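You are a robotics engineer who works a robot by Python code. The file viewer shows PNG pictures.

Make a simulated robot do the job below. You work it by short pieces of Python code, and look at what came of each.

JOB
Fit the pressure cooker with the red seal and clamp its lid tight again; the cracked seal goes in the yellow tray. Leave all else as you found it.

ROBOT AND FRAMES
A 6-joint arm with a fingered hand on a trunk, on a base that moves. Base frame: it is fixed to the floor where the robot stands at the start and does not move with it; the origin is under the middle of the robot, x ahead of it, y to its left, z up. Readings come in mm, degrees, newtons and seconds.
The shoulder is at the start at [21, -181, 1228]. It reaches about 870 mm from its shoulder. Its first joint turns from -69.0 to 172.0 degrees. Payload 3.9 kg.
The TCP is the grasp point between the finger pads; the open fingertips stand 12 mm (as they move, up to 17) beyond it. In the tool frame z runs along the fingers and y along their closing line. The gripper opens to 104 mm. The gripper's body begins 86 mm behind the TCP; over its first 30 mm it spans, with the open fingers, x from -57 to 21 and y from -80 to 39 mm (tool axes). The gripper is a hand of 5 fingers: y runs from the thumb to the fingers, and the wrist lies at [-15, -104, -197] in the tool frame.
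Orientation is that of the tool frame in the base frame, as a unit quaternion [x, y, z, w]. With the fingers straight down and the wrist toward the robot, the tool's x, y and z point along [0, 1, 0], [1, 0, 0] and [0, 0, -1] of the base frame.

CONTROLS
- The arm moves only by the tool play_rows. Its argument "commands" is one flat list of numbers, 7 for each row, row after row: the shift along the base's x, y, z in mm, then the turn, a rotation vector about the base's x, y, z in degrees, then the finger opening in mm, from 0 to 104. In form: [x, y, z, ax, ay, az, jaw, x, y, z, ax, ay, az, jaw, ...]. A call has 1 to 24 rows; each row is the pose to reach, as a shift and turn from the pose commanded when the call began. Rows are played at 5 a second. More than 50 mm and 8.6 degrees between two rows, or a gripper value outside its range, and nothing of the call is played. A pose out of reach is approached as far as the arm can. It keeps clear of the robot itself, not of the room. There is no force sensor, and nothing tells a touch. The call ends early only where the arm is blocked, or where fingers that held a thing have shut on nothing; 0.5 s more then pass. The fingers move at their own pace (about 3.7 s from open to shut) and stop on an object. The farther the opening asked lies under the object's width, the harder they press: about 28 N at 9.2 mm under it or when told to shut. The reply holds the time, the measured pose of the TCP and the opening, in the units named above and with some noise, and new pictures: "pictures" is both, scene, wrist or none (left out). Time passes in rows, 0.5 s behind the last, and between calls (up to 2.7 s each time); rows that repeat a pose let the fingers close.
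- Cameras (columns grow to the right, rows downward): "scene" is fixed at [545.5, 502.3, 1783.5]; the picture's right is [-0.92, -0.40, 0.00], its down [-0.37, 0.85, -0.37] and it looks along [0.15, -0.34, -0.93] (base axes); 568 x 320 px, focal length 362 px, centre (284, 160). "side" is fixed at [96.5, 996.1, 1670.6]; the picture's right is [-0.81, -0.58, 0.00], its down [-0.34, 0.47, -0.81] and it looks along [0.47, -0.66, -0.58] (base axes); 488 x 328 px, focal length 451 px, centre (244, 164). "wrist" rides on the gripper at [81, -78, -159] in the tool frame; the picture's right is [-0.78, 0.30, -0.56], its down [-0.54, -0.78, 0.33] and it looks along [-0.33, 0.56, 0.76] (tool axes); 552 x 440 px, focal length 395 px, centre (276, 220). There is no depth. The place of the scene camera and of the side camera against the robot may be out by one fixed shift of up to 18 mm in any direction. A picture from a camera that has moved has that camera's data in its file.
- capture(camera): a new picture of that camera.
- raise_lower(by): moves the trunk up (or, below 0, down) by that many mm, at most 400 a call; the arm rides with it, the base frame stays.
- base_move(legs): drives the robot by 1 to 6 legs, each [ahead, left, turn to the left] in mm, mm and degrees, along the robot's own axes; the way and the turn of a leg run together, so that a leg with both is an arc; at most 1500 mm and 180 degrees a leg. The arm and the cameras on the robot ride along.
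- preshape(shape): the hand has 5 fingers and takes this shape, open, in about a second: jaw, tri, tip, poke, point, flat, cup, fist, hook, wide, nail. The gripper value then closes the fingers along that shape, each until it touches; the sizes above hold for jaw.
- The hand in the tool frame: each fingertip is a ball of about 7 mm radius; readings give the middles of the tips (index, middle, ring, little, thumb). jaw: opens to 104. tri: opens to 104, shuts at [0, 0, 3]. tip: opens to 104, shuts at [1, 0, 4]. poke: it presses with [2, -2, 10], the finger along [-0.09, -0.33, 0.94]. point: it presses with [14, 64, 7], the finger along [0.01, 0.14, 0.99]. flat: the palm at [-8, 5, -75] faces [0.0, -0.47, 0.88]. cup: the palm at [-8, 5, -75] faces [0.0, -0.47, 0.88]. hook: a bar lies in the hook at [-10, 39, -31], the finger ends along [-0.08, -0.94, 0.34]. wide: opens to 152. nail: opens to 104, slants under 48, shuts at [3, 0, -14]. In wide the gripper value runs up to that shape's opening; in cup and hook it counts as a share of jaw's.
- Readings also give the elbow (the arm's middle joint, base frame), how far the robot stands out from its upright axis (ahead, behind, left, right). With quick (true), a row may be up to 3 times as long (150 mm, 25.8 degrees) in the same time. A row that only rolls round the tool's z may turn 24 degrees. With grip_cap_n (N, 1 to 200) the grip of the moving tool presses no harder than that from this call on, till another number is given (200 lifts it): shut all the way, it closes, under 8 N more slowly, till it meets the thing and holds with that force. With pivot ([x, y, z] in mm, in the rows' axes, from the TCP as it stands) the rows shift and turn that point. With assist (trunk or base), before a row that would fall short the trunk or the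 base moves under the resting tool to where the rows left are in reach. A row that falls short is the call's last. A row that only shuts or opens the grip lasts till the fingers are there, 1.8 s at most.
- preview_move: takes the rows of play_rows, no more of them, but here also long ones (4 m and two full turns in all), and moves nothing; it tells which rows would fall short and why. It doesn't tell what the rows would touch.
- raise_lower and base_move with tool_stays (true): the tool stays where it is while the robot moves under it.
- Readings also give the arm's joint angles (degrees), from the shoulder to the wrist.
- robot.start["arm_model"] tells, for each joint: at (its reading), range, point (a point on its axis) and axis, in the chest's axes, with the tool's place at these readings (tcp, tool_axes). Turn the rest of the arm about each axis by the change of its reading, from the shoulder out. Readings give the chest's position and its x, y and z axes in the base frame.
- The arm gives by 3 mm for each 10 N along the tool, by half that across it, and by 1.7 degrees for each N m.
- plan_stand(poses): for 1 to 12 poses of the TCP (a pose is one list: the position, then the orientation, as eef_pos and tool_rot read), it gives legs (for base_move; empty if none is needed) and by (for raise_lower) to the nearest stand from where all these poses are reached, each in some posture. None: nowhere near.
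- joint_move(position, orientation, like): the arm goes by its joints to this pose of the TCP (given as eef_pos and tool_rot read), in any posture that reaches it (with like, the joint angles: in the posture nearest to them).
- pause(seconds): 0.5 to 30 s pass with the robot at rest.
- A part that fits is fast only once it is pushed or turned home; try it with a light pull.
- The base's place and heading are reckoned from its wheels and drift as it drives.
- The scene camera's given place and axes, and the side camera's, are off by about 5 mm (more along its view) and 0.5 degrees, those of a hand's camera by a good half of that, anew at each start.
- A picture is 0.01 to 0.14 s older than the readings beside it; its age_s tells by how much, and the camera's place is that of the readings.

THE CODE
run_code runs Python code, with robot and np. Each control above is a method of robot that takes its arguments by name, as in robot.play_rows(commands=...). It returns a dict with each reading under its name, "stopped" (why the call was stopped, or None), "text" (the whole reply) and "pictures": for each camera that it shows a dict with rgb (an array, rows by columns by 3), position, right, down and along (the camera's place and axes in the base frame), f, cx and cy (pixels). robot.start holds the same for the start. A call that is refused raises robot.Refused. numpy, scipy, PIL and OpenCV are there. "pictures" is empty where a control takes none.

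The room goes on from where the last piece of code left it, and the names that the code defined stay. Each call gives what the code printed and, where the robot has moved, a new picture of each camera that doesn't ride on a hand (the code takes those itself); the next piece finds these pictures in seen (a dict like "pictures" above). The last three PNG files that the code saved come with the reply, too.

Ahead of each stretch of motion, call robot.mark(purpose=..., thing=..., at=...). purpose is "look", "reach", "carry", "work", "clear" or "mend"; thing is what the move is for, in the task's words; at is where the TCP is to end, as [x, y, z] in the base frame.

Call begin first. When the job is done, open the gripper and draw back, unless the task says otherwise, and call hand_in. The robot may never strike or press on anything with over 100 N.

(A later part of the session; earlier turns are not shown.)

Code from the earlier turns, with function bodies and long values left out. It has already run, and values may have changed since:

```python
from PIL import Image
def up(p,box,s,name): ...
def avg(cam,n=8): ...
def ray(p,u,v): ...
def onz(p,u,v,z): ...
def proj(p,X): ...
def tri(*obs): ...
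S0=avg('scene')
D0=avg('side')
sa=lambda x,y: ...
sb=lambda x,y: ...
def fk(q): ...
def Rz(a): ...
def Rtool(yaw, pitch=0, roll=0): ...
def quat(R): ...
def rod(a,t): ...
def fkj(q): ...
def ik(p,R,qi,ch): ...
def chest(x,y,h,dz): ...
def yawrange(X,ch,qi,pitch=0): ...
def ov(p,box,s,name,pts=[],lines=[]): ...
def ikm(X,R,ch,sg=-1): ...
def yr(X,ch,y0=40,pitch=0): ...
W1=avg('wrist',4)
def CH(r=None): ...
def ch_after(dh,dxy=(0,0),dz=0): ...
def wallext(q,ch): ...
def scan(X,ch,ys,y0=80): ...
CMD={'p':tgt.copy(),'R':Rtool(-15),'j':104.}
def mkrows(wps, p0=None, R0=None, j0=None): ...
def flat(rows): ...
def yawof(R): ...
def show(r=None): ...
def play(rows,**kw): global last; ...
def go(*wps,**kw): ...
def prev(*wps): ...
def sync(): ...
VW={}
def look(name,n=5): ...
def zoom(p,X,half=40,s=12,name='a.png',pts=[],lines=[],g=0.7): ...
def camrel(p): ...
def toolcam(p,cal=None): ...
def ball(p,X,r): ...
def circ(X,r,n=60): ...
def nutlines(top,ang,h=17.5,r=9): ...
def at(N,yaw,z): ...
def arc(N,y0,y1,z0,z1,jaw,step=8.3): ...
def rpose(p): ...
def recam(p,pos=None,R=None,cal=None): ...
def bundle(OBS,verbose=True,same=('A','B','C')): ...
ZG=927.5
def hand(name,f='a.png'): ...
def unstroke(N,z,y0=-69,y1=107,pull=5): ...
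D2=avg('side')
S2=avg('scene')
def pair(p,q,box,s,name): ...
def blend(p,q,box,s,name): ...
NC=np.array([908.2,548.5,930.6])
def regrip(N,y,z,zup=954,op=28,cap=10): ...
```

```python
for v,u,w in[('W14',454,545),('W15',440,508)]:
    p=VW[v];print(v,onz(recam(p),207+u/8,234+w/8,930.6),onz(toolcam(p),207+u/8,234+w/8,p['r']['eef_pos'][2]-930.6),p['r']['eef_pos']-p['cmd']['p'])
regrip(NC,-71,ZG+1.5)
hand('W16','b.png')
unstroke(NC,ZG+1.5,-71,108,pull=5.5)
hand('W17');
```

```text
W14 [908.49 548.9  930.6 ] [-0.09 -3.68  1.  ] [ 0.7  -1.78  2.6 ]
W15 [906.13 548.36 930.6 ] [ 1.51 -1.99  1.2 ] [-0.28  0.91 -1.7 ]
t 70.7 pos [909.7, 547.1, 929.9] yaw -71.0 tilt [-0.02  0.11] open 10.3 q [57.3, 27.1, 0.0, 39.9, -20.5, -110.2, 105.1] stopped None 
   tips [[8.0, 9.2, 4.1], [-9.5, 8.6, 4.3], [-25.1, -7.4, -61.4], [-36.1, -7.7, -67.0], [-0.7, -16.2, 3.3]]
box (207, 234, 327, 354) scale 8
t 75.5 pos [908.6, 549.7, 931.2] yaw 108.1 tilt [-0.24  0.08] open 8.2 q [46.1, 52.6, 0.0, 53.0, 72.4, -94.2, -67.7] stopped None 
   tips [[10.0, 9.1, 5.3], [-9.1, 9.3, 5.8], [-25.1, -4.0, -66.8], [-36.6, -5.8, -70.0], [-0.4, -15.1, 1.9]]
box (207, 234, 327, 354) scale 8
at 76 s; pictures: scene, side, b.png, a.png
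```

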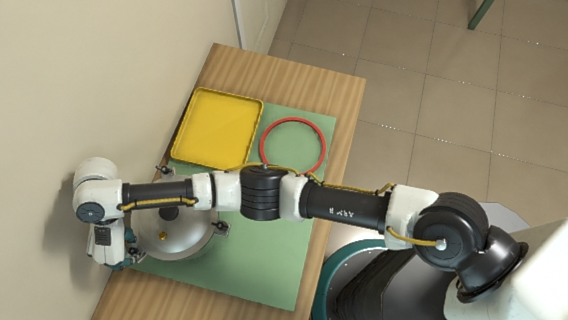

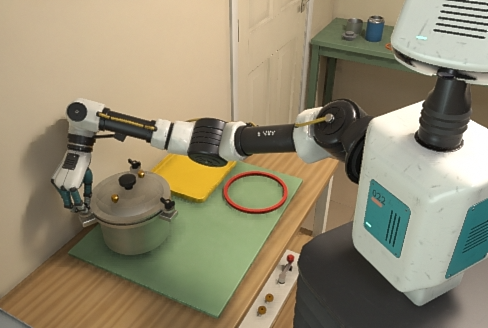

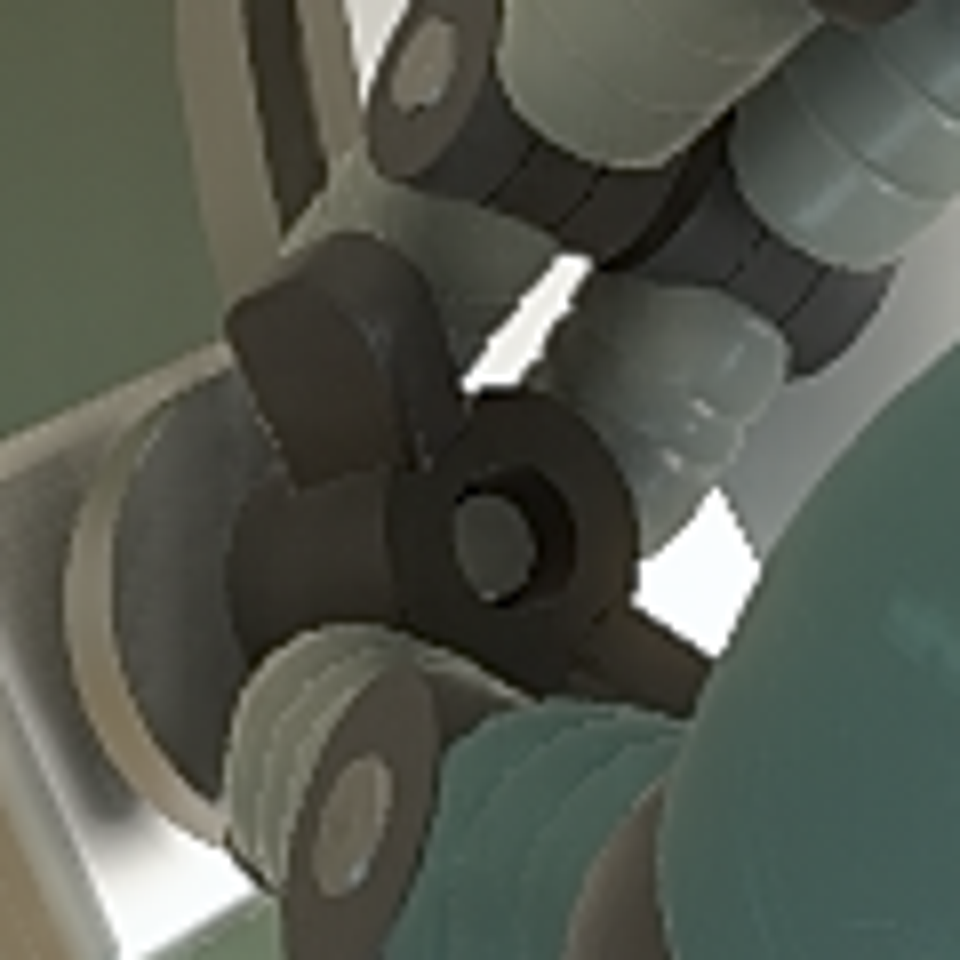

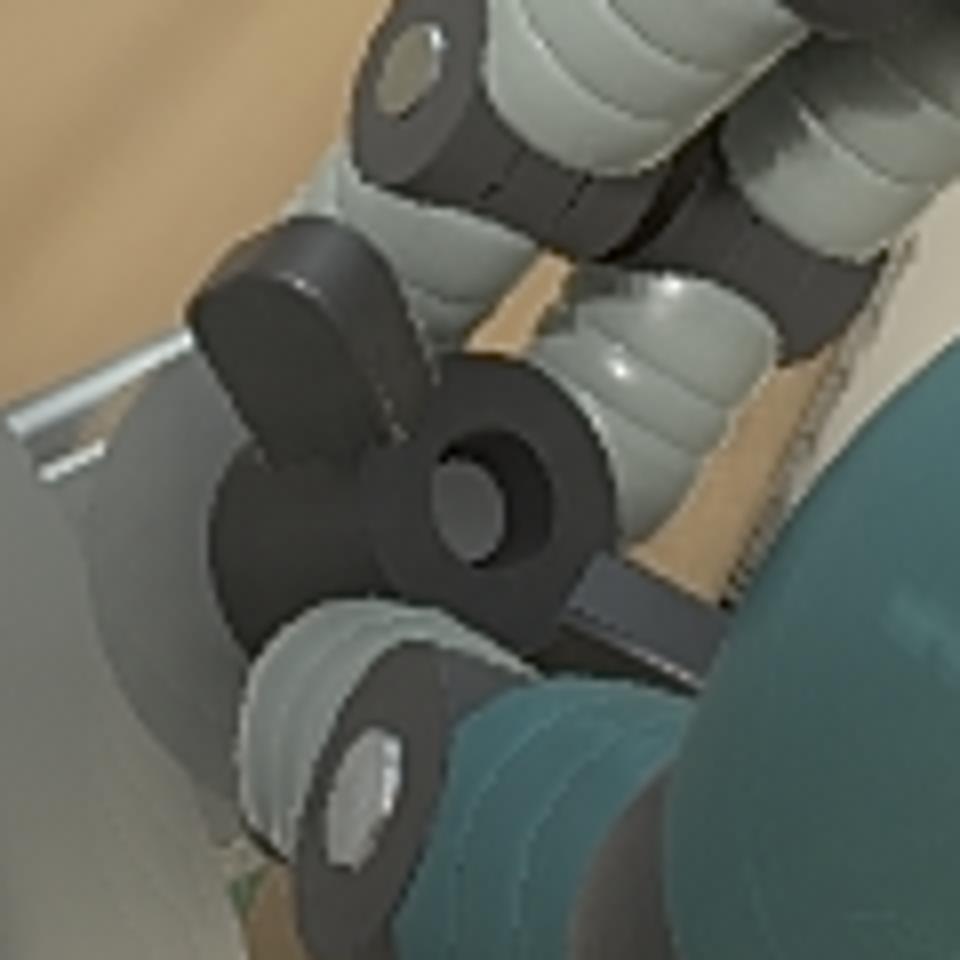

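```python
regrip(NC,-71,ZG+2.5,zup=956)
unstroke(NC,ZG+2.5,-71,108,pull=6)
hand('W18');
```

```text
t 81.9 pos [908.1, 544.7, 931.2] yaw -71.1 tilt [-0.15  0.21] open 9.1 q [56.8, 27.3, 0.0, 41.0, -20.3, -110.9, 105.2] stopped None 
   tips [[9.0, 7.7, 4.2], [-9.7, 6.3, 3.0], [-24.7, -6.6, -62.9], [-36.0, -8.4, -66.4], [-0.1, -16.5, 3.6]]
t 86.7 pos [909.8, 548.5, 932.7] yaw 107.8 tilt [-0.13  0.1 ] open 9.9 q [46.2, 52.7, 0.0, 53.1, 72.3, -94.0, -67.5] stopped None 
   tips [[9.0, 7.7, 4.2], [-8.1, 7.9, 3.8], [-24.8, -4.6, -66.8], [-37.4, -5.4, -70.2], [-0.1, -16.4, 2.1]]
box (207, 234, 327, 354) scale 8
at 87 s; pictures: scene, side, a.png
```

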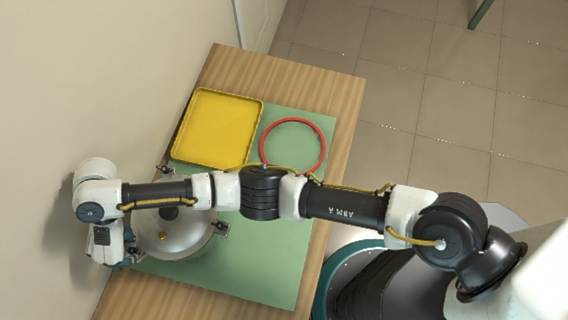

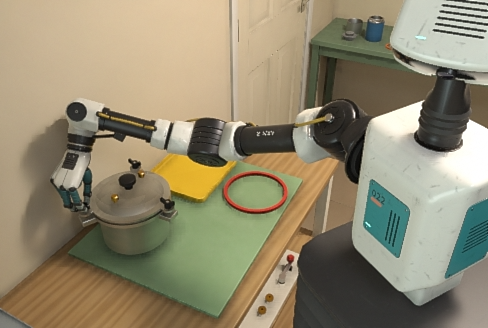

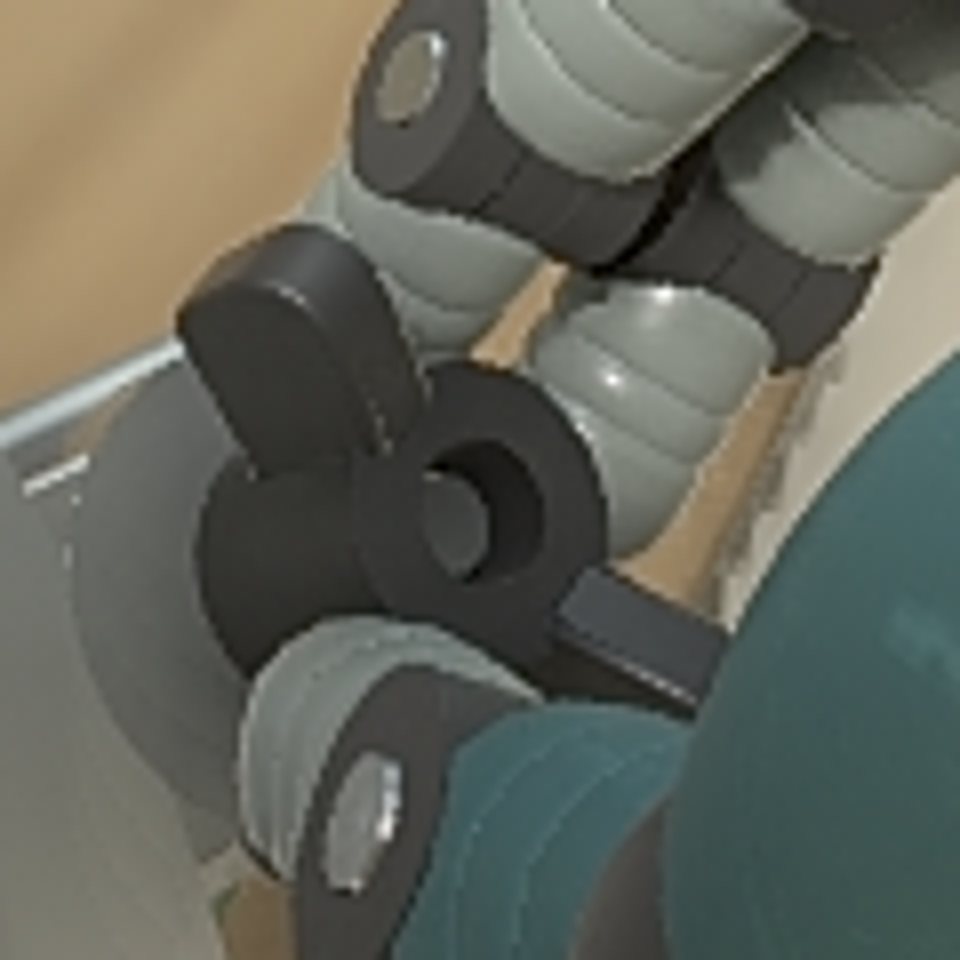

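```python
p=VW['W18'];print(onz(recam(p),207+482/8,234+510/8,934.8))
robot.mark(purpose='reach',thing='left far wing nut',at=[909,548,965])
go((None,None,28),([908.5,548,968],100,None,14),(None,40,None,40,17),(None,Rtool(10,15),None,40,8))
last=robot.preshape(shape='poke');print(last['text'])
p=look('W19');up(p,None,2,'b.png');zoom(recam(p),[908.5,548,934.8],50,10,'a.png',lines=nutlines([908.5,548,934.3],-10))
```

```text
[910.05 546.21 934.8 ]
t 90.5 pos [907.1, 547.2, 970.9] yaw 9.7 tilt [14.44  2.67] open 31.2 q [11.7, 50.9, 0.0, 100.9, 7.4, -79.7, 60.5] stopped None 
   tips [[9.0, 21.1, 3.8], [-9.0, 21.4, 3.9], [-25.1, -6.8, -54.7], [-35.8, -8.8, -61.8], [0.3, -21.6, 2.3]]
time: 92.1
eef_pos: [906.9, 547.1, 970.8]
tool_rot: [0.639, 0.758, 0.101, 0.082]
opening: 0.1
shape: poke
fingertips: [[2.2, 0.0, 2.9], [-8.9, -3.4, -41.1], [-24.1, -6.3, -48.5], [-38.4, -7.8, -55.5], [13.3, -0.4, -36.1]]
joint angles: [11.7, 50.9, 0.0, 100.9, 7.4, -79.6, 60.4]
elbow: [606.8, 255.4, 1026.9]
trunk travel left (down, up): [-333.0, 124.0]
robot x, y, heading: [177.1, 370.6, 63.8]
stands out: [505.0, 308.0, 284.0, 625.0]
chest position: [174.2, 355.8, 1228.8]
chest axes: [[0.4422, 0.8959, -0.0425], [-0.8966, 0.4427, 0.0038], [0.0223, 0.0364, 0.9991]]
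box (176, 269, 276, 369) scale 10
at 92 s; pictures: scene, side, b.png, a.png
```

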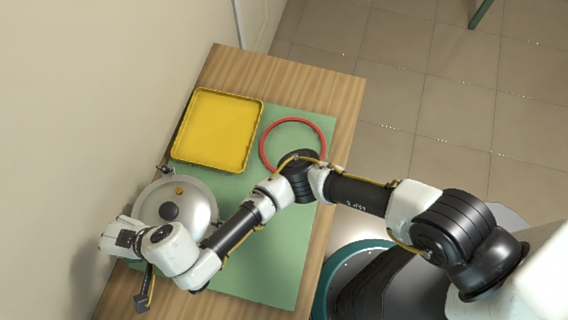

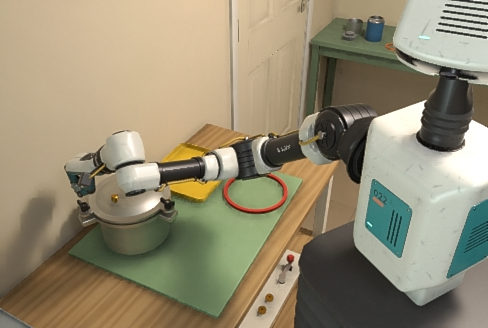

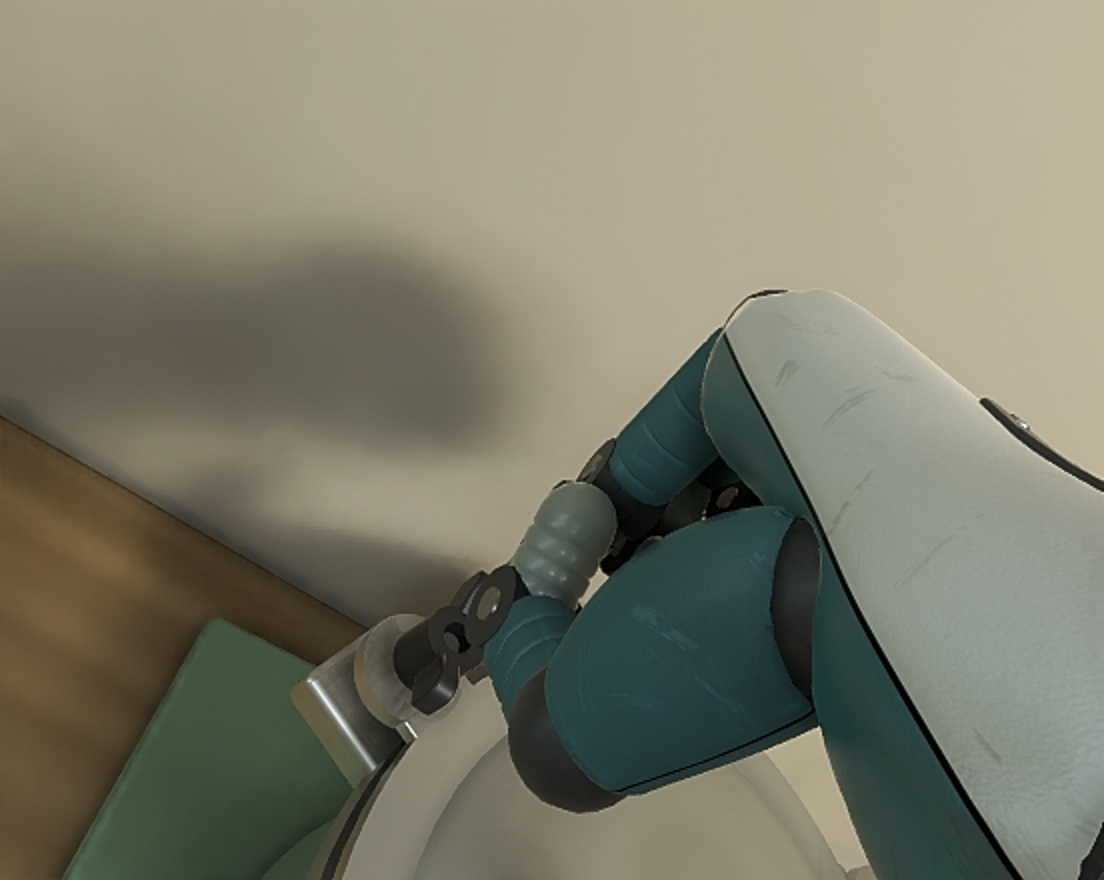

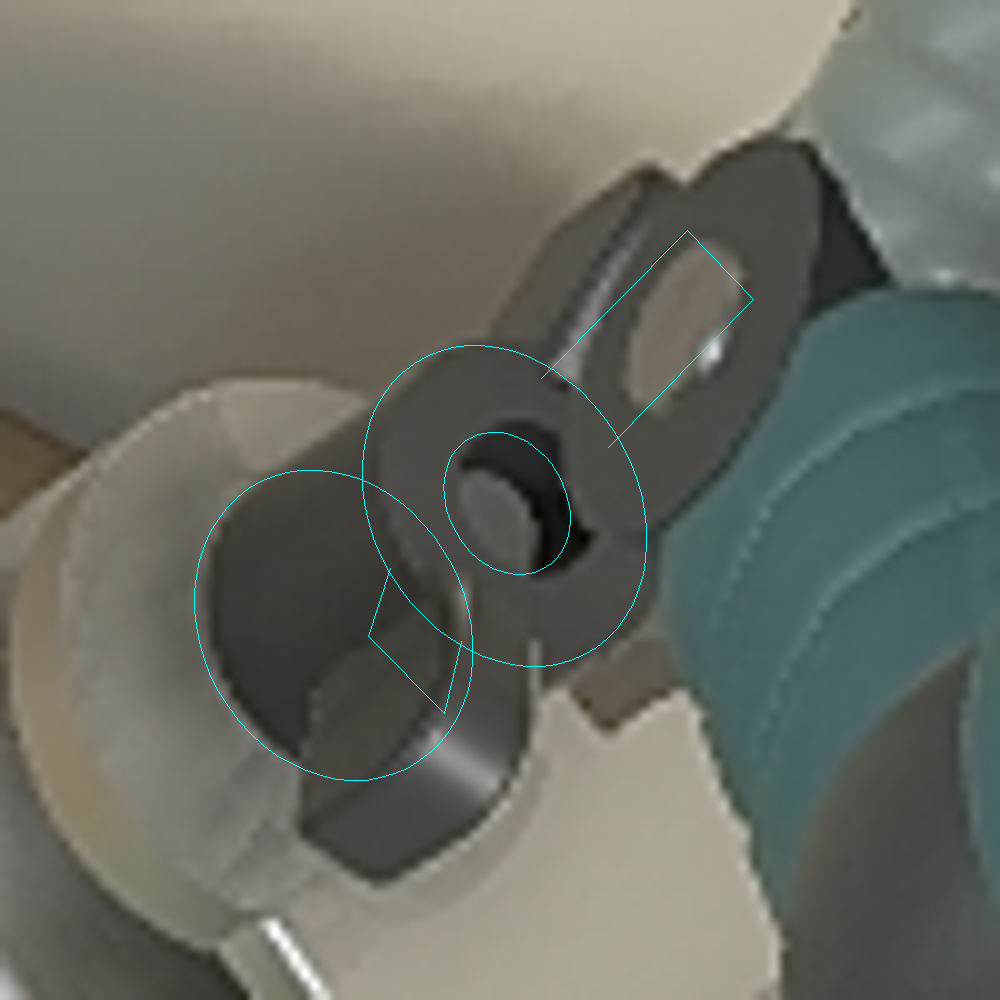

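```python
X=onz(recam(p),176+522/10,269+498/10,934.8);print(X)
NC=np.array([909.6,547,930.6])
BALL=np.array([2.4,0.2,3.2])
def spinrows(N,a0,a1,z0,z1,R=None,r=20.5,step=25,zup=None,off=(0,0,0)):
    R=CMD['R'] if R is None else R;sg=np.sign(a1-a0);J=CMD['j']
    f=lambda a,z:np.array([N[0]+r*np.cos(np.radians(a)),N[1]+r*np.sin(np.radians(a)),z])-R@BALL+off
    rows=mkrows([(f(a0,z0+22),R,None,30),(f(a0,z0),R,None,11)])
    n=int(np.ceil(abs(a1-a0)/step))
    rows+=[(f(a,z),R,J) for a,z in zip(np.linspace(a0,a1,n+1)[1:],np.linspace(z0,z1,n+1)[1:])]
    rows+=[(f(a1-sg*5,z1+4),R,J),(f(a1-sg*15,z1+18),R,J),(np.array([N[0],N[1],z1+42]),R,J)]
    return rows
robot.mark(purpose='work',thing='left far wing nut',at=[910,547,936])
play(spinrows(NC,110,621,932.5,934))
p=look('W20');up(p,None,2,'b.png');zoom(recam(p),[909.6,547,934.8],50,10,'a.png',lines=nutlines([909.6,547,935.9],110)+[circ([909.6,547,913.1],16)])
```

```text
[909.32 547.38 934.8 ]
t 98.7 pos [909.8, 544.3, 978.1] yaw 9.8 tilt [14.45  2.68] open 0.1 q [11.6, 52.6, 0.0, 101.4, 9.1, -80.1, 60.8] stopped None 
   tips [[2.6, -0.1, 3.5], [-8.7, -3.6, -47.3], [-24.6, -6.8, -54.7], [-37.3, -9.5, -60.8], [6.0, -3.0, -40.7]]
box (165, 274, 265, 374) scale 10
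at 99 s; pictures: scene, side, b.png, a.png
```

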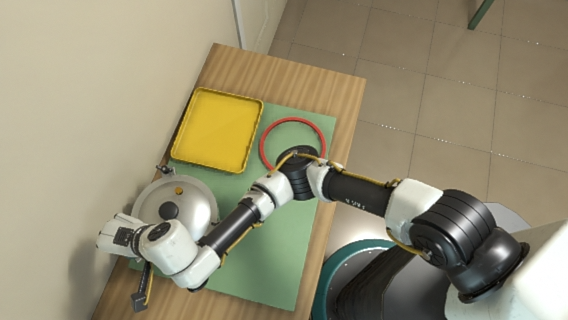

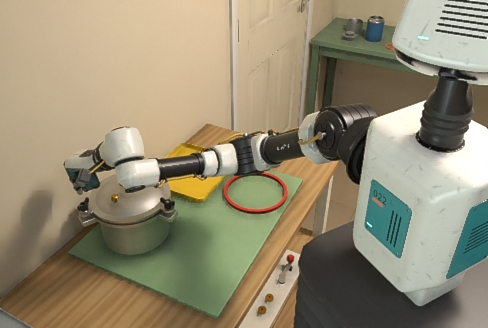

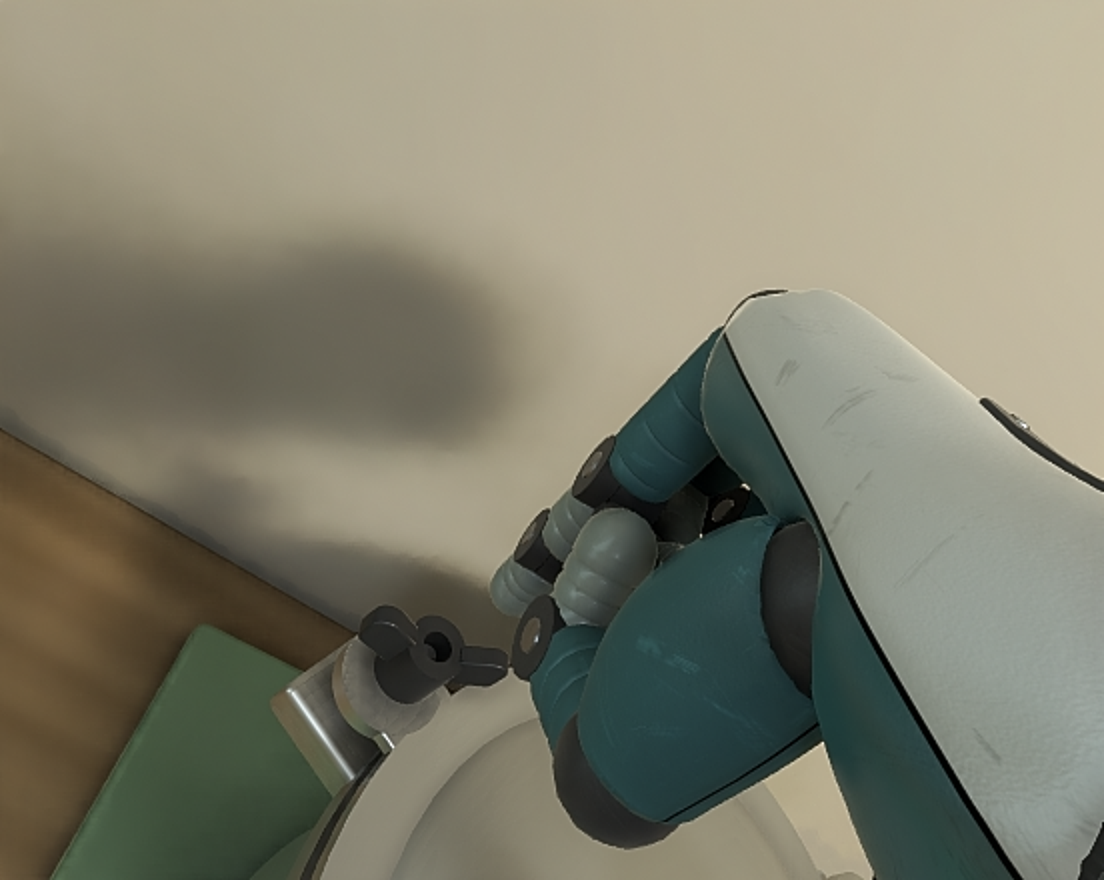

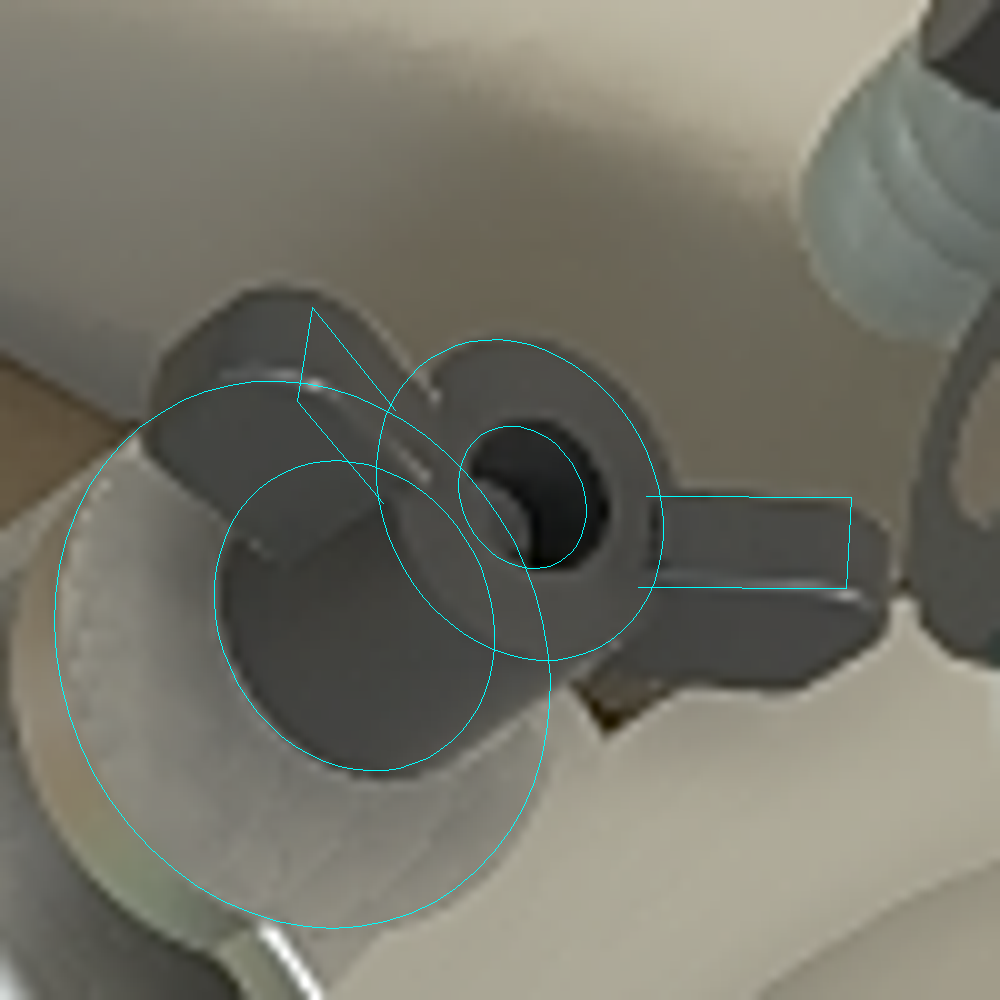

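```python
def spinpt(N,a,z,r=20.5,R=None):
    R=CMD['R'] if R is None else R
    return np.array([N[0]+r*np.cos(np.radians(a)),N[1]+r*np.sin(np.radians(a)),z])-R@BALL
def spin_in(N,a0,z0): return mkrows([(spinpt(N,a0,z0+22),None,None,30),(spinpt(N,a0,z0),None,None,11)])
def spin(N,a0,a1,z0,z1,step=30):
    n=int(np.ceil(abs(a1-a0)/step))
    return [(spinpt(N,a,z),CMD['R'],CMD['j']) for a,z in zip(np.linspace(a0,a1,n+1)[1:],np.linspace(z0,z1,n+1)[1:])]
def spin_out(N,a1,z1,sg): 
    R,J=CMD['R'],CMD['j'];return [(spinpt(N,a1-sg*5,z1+4),R,J),(spinpt(N,a1-sg*15,z1+18),R,J),(np.array([N[0],N[1],z1+42]),R,J)]
def nutview(name,N,rise,ang,f='a.png'):
    p=look(name);zoom(recam(p),[N[0],N[1],N[2]],50,10,f,lines=nutlines([N[0],N[1],N[2]+rise],ang)+[circ([N[0],N[1],N[2]-17.5],16)]);return p
play(spin_in(NC,225,934)+spin(NC,225,261+720,934,936.3))
nutview('W21',NC,6.29*1.25,110);
```

```text
t 106.0 pos [906.0, 522.2, 939.4] yaw 9.8 tilt [14.45  2.68] open 0.1 q [0.8, 57.6, 0.0, 102.7, 10.0, -73.6, 69.8] stopped None 
   tips [[2.6, -0.1, 3.5], [-8.7, -3.6, -47.3], [-24.6, -6.8, -54.7], [-37.3, -9.5, -60.8], [6.0, -3.0, -40.7]]
box (170, 216, 270, 316) scale 10
at 106 s; pictures: scene, side, a.png
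```

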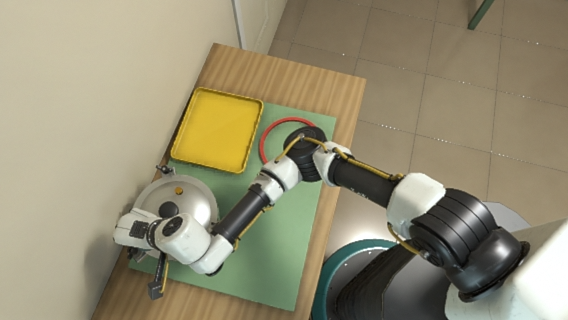

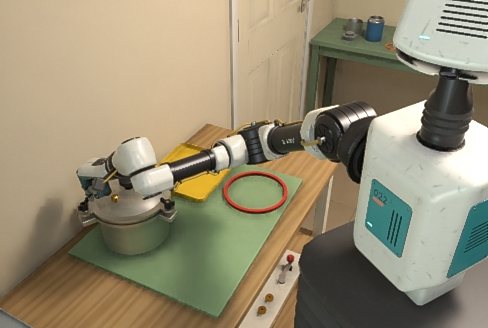

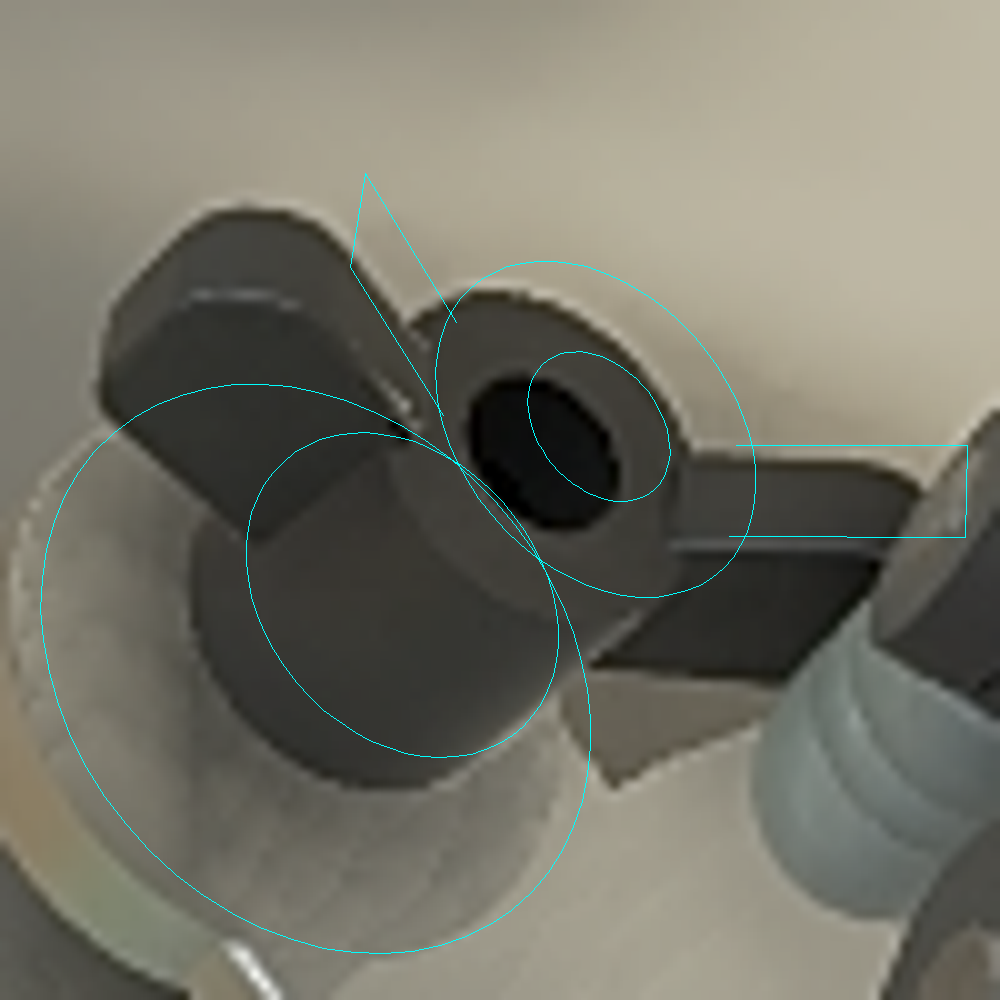

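```python
def simpath(wps,ch=None,q=None,every=3):
    ch=ch or CH();q=np.array(last['joint angles']) if q is None else q;rows=mkrows(wps)
    for i,(P,Q,J) in enumerate(rows):
        q,e,m=ik(P,Q,q,ch)
        if i%every==0 or i==len(rows)-1 or e>1 or m<2:print(P.round(),round(yawof(Q)),q.round(),round(e),round(m),'elbow',(ch[0]+ch[1]@fkj(q)[3][2]).round())
    return q
print('scale',onz(W1,350/2.5,372/2.5,790),onz(W1,710/2.5,310/2.5,790))
for M,y in[((640,500),20),((600,490),20),((600,490),80),((700,520),80)]:
    print(M,y);simpath([([909,547,975],20,None),([730,545,975],None,None),([M[0],M[1],900],y,None),([M[0],M[1],785],None,None)],every=4)
robot.mark(purpose='reach',thing='left far wing nut',at=[909,547,933])
play(spin_out(NC,261,936.3,1)[:2]+[(np.array([908,546,968.]),Rtool(14,8),28),(np.array([909,547,972.]),Rtool(17,3),28),(np.array([909,547,972.]),Rtool(20),28)])
last=robot.preshape(shape='tri');CMD['j']=104;show()
nutview('W22',NC,5.2,110);
```

```text
scale [745.27 811.15 790.  ] [995.16 844.43 790.  ]
(640, 500) 20
[907. 532. 951.] 13 [  7.  57.   0. 100.  18. -76.  60.] 0 39 elbow [ 618.  229. 1050.]
[837. 546. 975.] 20 [  7.  63.   0. 111.  33. -86.  60.] 0 29 elbow [ 632.  219. 1078.]
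[708. 534. 956.] 20 [ -9.  63.   0. 136.  26. -95.  79.] 0 8 elbow [ 614.  181. 1074.]
[640. 500. 862.] 20 [-18.  28.   0. 136.  -5. -93.  58.] 0 8 elbow [458. 176. 945.]
[640. 500. 785.] 20 [-20.  20.   0. 124. -12. -78.  55.] 0 20 elbow [408. 179. 929.]
(600, 490) 20
[907. 532. 951.] 13 [  7.  57.   0. 100.  18. -76.  60.] 0 39 elbow [ 618.  229. 1050.]
[837. 546. 975.] 20 [  7.  63.   0. 111.  33. -86.  60.] 0 29 elbow [ 632.  219. 1078.]
[698. 531. 956.] 20 [-10.  62.   0. 138.  25. -96.  80.] 0 6 elbow [ 611.  179. 1071.]
[632. 504. 919.] 20 [ -12.   32.    0.  144.   -0. -106.   58.] 0 0 elbow [488. 198. 948.]
[600. 490. 900.] 20 [ -15.   17.    0.  145.  -13. -103.   47.] 0 -1 elbow [407. 210. 917.]
[600. 490. 862.] 20 [-19.  14.   0. 140. -15. -94.  48.] 0 4 elbow [383. 194. 919.]
[600. 490. 785.] 20 [-24.  10.   0. 128. -19. -77.  50.] 0 16 elbow [351. 181. 922.]
(600, 490) 80
[907. 532. 951.] 13 [  7.  57.   0. 100.  18. -76.  60.] 0 39 elbow [ 618.  229. 1050.]
[837. 546. 975.] 20 [  7.  63.   0. 111.  33. -86.  60.] 0 29 elbow [ 632.  219. 1078.]
[714. 538. 966.] 27 [ -4.  60.   0. 136.  31. -95.  69.] 28 8 elbow [ 610.  194. 1057.]
[698. 531. 956.] 35 [ -8.  60.   0. 139.  35. -92.  64.] 60 5 elbow [ 605.  185. 1057.]
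[681. 524. 947.] 42 [-11.  60.   0. 143.  40. -87.  57.] 97 1 elbow [ 601.  177. 1057.]
[665. 518. 938.] 50 [-13.  60.   0. 147.  47. -83.  47.] 142 -3 elbow [ 598.  171. 1058.]
[649. 511. 928.] 58 [-14.  60.   0. 150.  56. -78.  35.] 187 -6 elbow [ 597.  169. 1058.]
[632. 504. 919.] 65 [-15.  57.   0. 151.  57. -78.  27.] 184 -7 elbow [ 589.  167. 1048.]
[616. 497. 909.] 72 [-17.  55.   0. 150.  53. -78.  23.] 156 -6 elbow [ 575.  159. 1038.]
[600. 490. 900.] 80 [-21.  55.   0. 150.  52. -74.  17.] 144 -6 elbow [ 570.  148. 1040.]
[600. 490. 862.] 80 [-30.  66.   0. 149.  73. -47.  -2.] 239 -5 elbow [ 600.  136. 1097.]
[600. 490. 823.] 80 [-50.  72.   0. 133.  14. -32.  46.] 39 11 elbow [ 605.  117. 1143.]
[600. 490. 785.] 80 [-45.  62.   0. 128.  19. -34.  34.] 0 16 elbow [ 568.   96. 1100.]
(700, 520) 80
[907. 532. 951.] 13 [  7.  57.   0. 100.  18. -76.  60.] 0 39 elbow [ 618.  229. 1050.]
[837. 546. 975.] 20 [  7.  63.   0. 111.  33. -86.  60.] 0 29 elbow [ 632.  219. 1078.]
[726. 542. 966.] 27 [ -3.  60.   0. 133.  31. -94.  67.] 24 11 elbow [ 612.  198. 1058.]
[722. 539. 956.] 35 [ -4.  60.   0. 134.  36. -89.  60.] 51 10 elbow [ 610.  194. 1057.]
[719. 536. 947.] 42 [ -5.  60.   0. 135.  42. -85.  51.] 80 9 elbow [ 609.  192. 1057.]
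[715. 532. 938.] 50 [ -5.  60.   0. 135.  48. -80.  42.] 103 9 elbow [ 608.  192. 1057.]
[711. 529. 928.] 58 [ -5.  59.   0. 133.  49. -79.  35.] 95 11 elbow [ 607.  191. 1055.]
[708. 526. 919.] 65 [-22.  87.   0. 135.  64. -42.  31.] 166 9 elbow [ 655.  183. 1200.]
[704. 523. 909.] 72 [-21.  85.   0. 132.  67. -42.  22.] 141 12 elbow [ 652.  179. 1189.]
[700. 520. 900.] 80 [-23.  86.   0. 129.  71. -37.  13.] 122 15 elbow [ 653.  181. 1194.]
[700. 520. 862.] 80 [-26.  77.   0. 127.  74. -36.   3.] 135 17 elbow [ 635.  161. 1149.]
[700. 520. 823.] 80 [-26.  69.   0. 121.  61. -39.   5.] 56 23 elbow [ 612.  147. 1108.]
[700. 520. 785.] 80 [-28.  64.   0. 114.  47. -35.  11.] 0 30 elbow [ 594.  136. 1087.]
t 107.3 pos [910.0, 545.2, 972.3] yaw 19.9 tilt [-0.44  0.17] open 0.1 q [20.1, 55.7, 0.0, 94.3, 30.7, -83.9, 44.2] stopped None 
   tips [[2.6, -0.1, 3.5], [-8.7, -3.6, -47.3], [-24.6, -6.8, -54.7], [-37.3, -9.5, -60.8], [6.0, -3.0, -40.7]]
t 108.2 pos [908.4, 545.7, 973.5] yaw 19.9 tilt [-0.44  0.17] open 95.1 q [19.7, 56.0, 0.0, 94.6, 30.9, -83.8, 44.7] stopped None 
   tips [[6.6, 53.4, 3.9], [-9.0, 56.4, 3.8], [-24.6, -6.8, -54.7], [-36.6, -9.3, -61.1], [0.0, -56.0, 2.6]]
box (176, 255, 276, 355) scale 10
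at 109 s; pictures: scene, side, a.png
```

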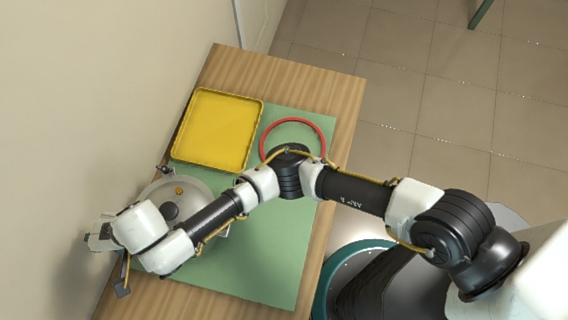

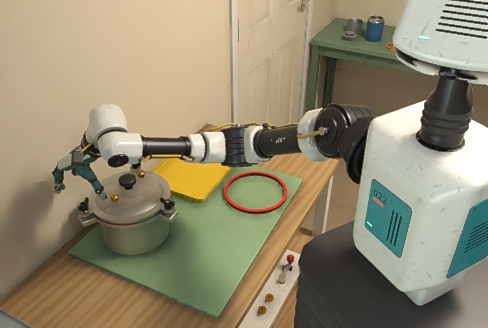

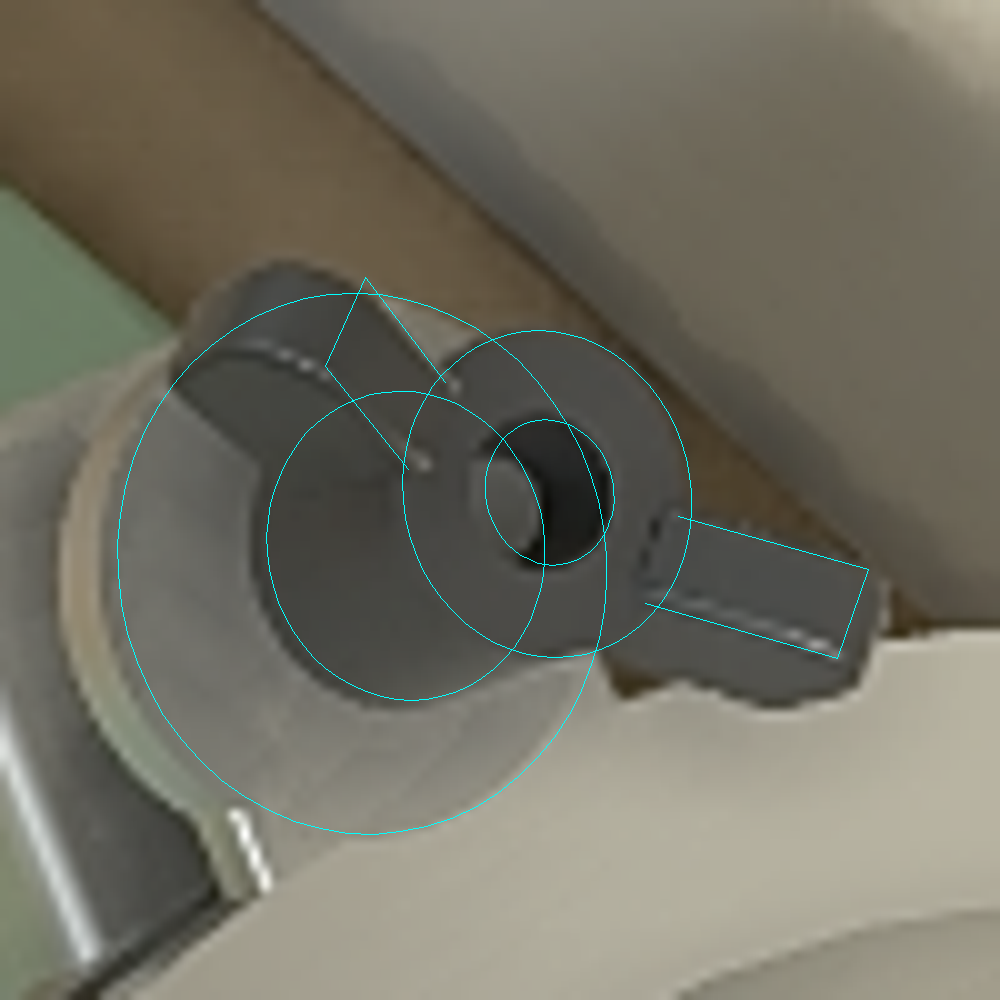

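```python
p=VW['W22'];X=onz(recam(p),176+541/10,255+498/10,936.4);print(X)
NC=np.array([909.4,547.8,930.6]);NO=np.array([0,-2.2,0])
off=np.array([0,1.2,-0.8])
go((at(NC,20,950)+off,None,32,3),(at(NC,20,933)+off,None,28,6),(None,None,0),grip_cap_n=10)
hand('W23','b.png')
robot.mark(purpose='carry',thing='left far wing nut',at=[650,500,785])
go((CMD['p']+[0,0,7],None,0,3.5))
hand('W24');
```

```text
[908.88 547.19 936.4 ]
t 113.1 pos [910.4, 547.6, 933.2] yaw 19.9 tilt [-0.44  0.17] open 10.2 q [18.1, 52.2, 0.0, 91.2, 27.1, -79.5, 43.5] stopped None 
   tips [[9.3, 8.1, 4.7], [-9.7, 7.7, 3.9], [-24.5, -7.4, -62.2], [-36.1, -6.8, -68.2], [0.0, -17.0, 2.8]]
box (207, 234, 327, 354) scale 8
t 114.0 pos [912.4, 548.3, 938.6] yaw 19.9 tilt [-0.44  0.17] open 9.3 q [18.8, 52.4, 0.0, 91.4, 27.4, -80.3, 43.3] stopped None 
   tips [[9.3, 8.1, 4.7], [-9.7, 7.7, 3.9], [-26.6, -5.1, -65.1], [-37.8, -6.4, -69.9], [0.0, -17.0, 2.8]]
box (207, 234, 327, 354) scale 8
at 114 s; pictures: scene, side, b.png, a.png
```

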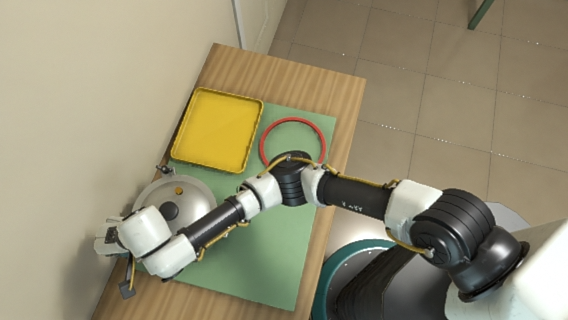

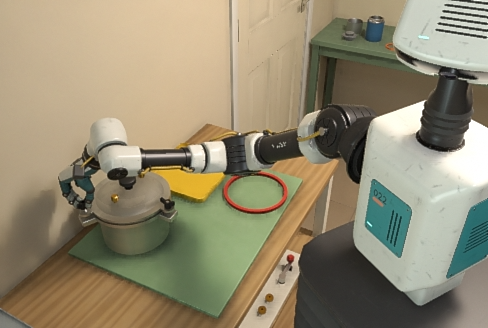

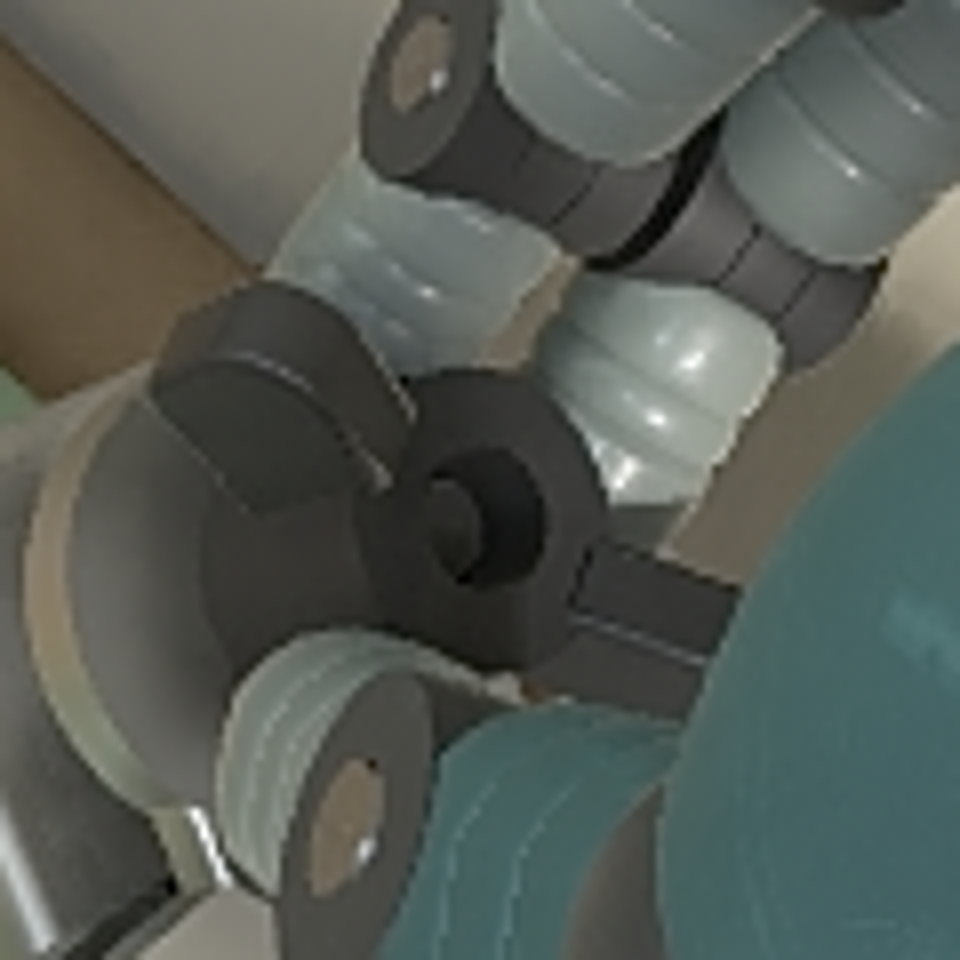

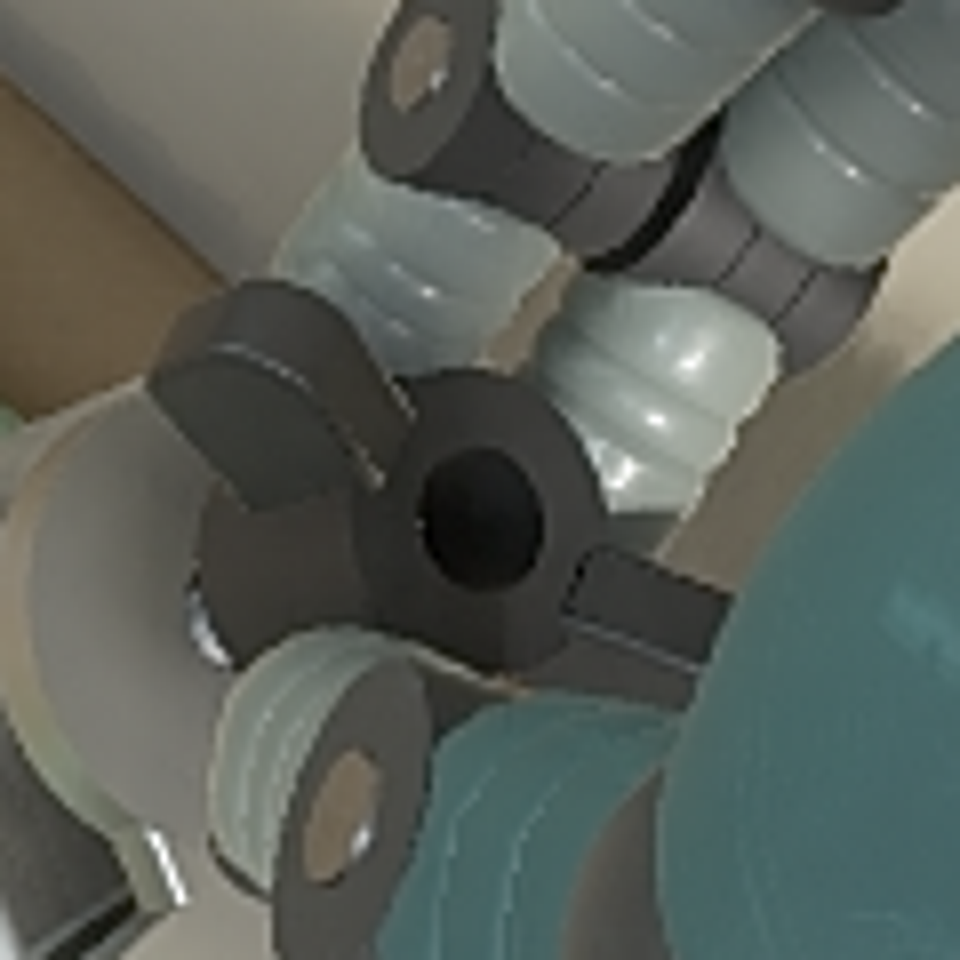

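```python
go((CMD['p']+[0,0,12],None,0,6),(CMD['p']+[0,0,34],None,0,12))
p=look('W25');zoom(recam(p),NC,50,10,'a.png',lines=[circ(NC,3),circ(NC-[0,0,17.5],16)])
MC=np.array([690,515.])
go(([800,560,978],None,None,35),([715,535,965],None,None,35),([690,518,920],None,None,35),(at(MC,20,815),None,None,30))
p=look('W26');up(p,None,2,'b.png');zoom(toolcam(p),[0,0,10],60,8,'c.png')
```

```text
t 115.2 pos [912.6, 549.9, 972.4] yaw 19.9 tilt [-0.44  0.17] open 9.2 q [21.8, 54.4, 0.0, 93.0, 29.6, -84.3, 42.9] stopped None 
   tips [[9.3, 8.1, 4.7], [-9.7, 7.7, 3.9], [-26.6, -5.1, -65.1], [-37.8, -6.4, -69.9], [1.1, -17.2, 3.0]]
box (176, 265, 276, 365) scale 10
time: 117.3
eef_pos: [737.3, 542.1, 968.5]
tool_rot: [0.575, 0.818, -0.001, -0.004]
opening: 8.8
shape: tri
fingertips: [[7.5, 9.7, 4.3], [-9.1, 7.4, 4.0], [-24.7, -3.7, -66.3], [-37.8, -6.4, -69.9], [0.5, -16.5, 3.5]]
joint angles: [-6.9, 69.7, 0.0, 131.7, 32.1, -90.6, 80.6]
elbow: [633.7, 186.5, 1111.9]
out of reach, approached as far as the arm can: row 7 (row 7: the arm can't take that pose from this posture; short by 26.0 mm and 0.0 degrees)
joints allow a turn about the tool's z of: [0.0, 0.0]
trunk travel left (down, up): [-333.0, 124.0]
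robot x, y, heading: [177.1, 370.6, 63.8]
stands out: [441.0, 308.0, 284.0, 575.0]
chest position: [173.4, 355.0, 1229.4]
chest axes: [[0.4422, 0.896, -0.0417], [-0.8967, 0.4427, 0.0038], [0.0219, 0.0357, 0.9991]]
Traceback (most recent call last):
  File "code36", line 5, in <module>
    go(([800,560,978],None,None,35),([715,535,965],None,None,35),([690,518,920],None,None,35),(at(MC,20,815),None,None,30))
    ~~^^^^^^^^^^^^^^^^^^^^^^^^^^^^^^^^^^^^^^^^^^^^^^^^^^^^^^^^^^^^^^^^^^^^^^^^^^^^^^^^^^^^^^^^^^^^^^^^^^^^^^^^^^^^^^^^^^^^^
  File "code15", line 31, in go
    def go(*wps,**kw): return play(mkrows(wps),**kw)
                              ~~~~^^^^^^^^^^^^^^^^^^
  File "code15", line 29, in play
    print(r['text']);raise RuntimeError('stopped or off')
                     ^^^^^^^^^^^^^^^^^^^^^^^^^^^^^^^^^^^^
RuntimeError: stopped or off
at 117 s; pictures: scene, side, a.png
```

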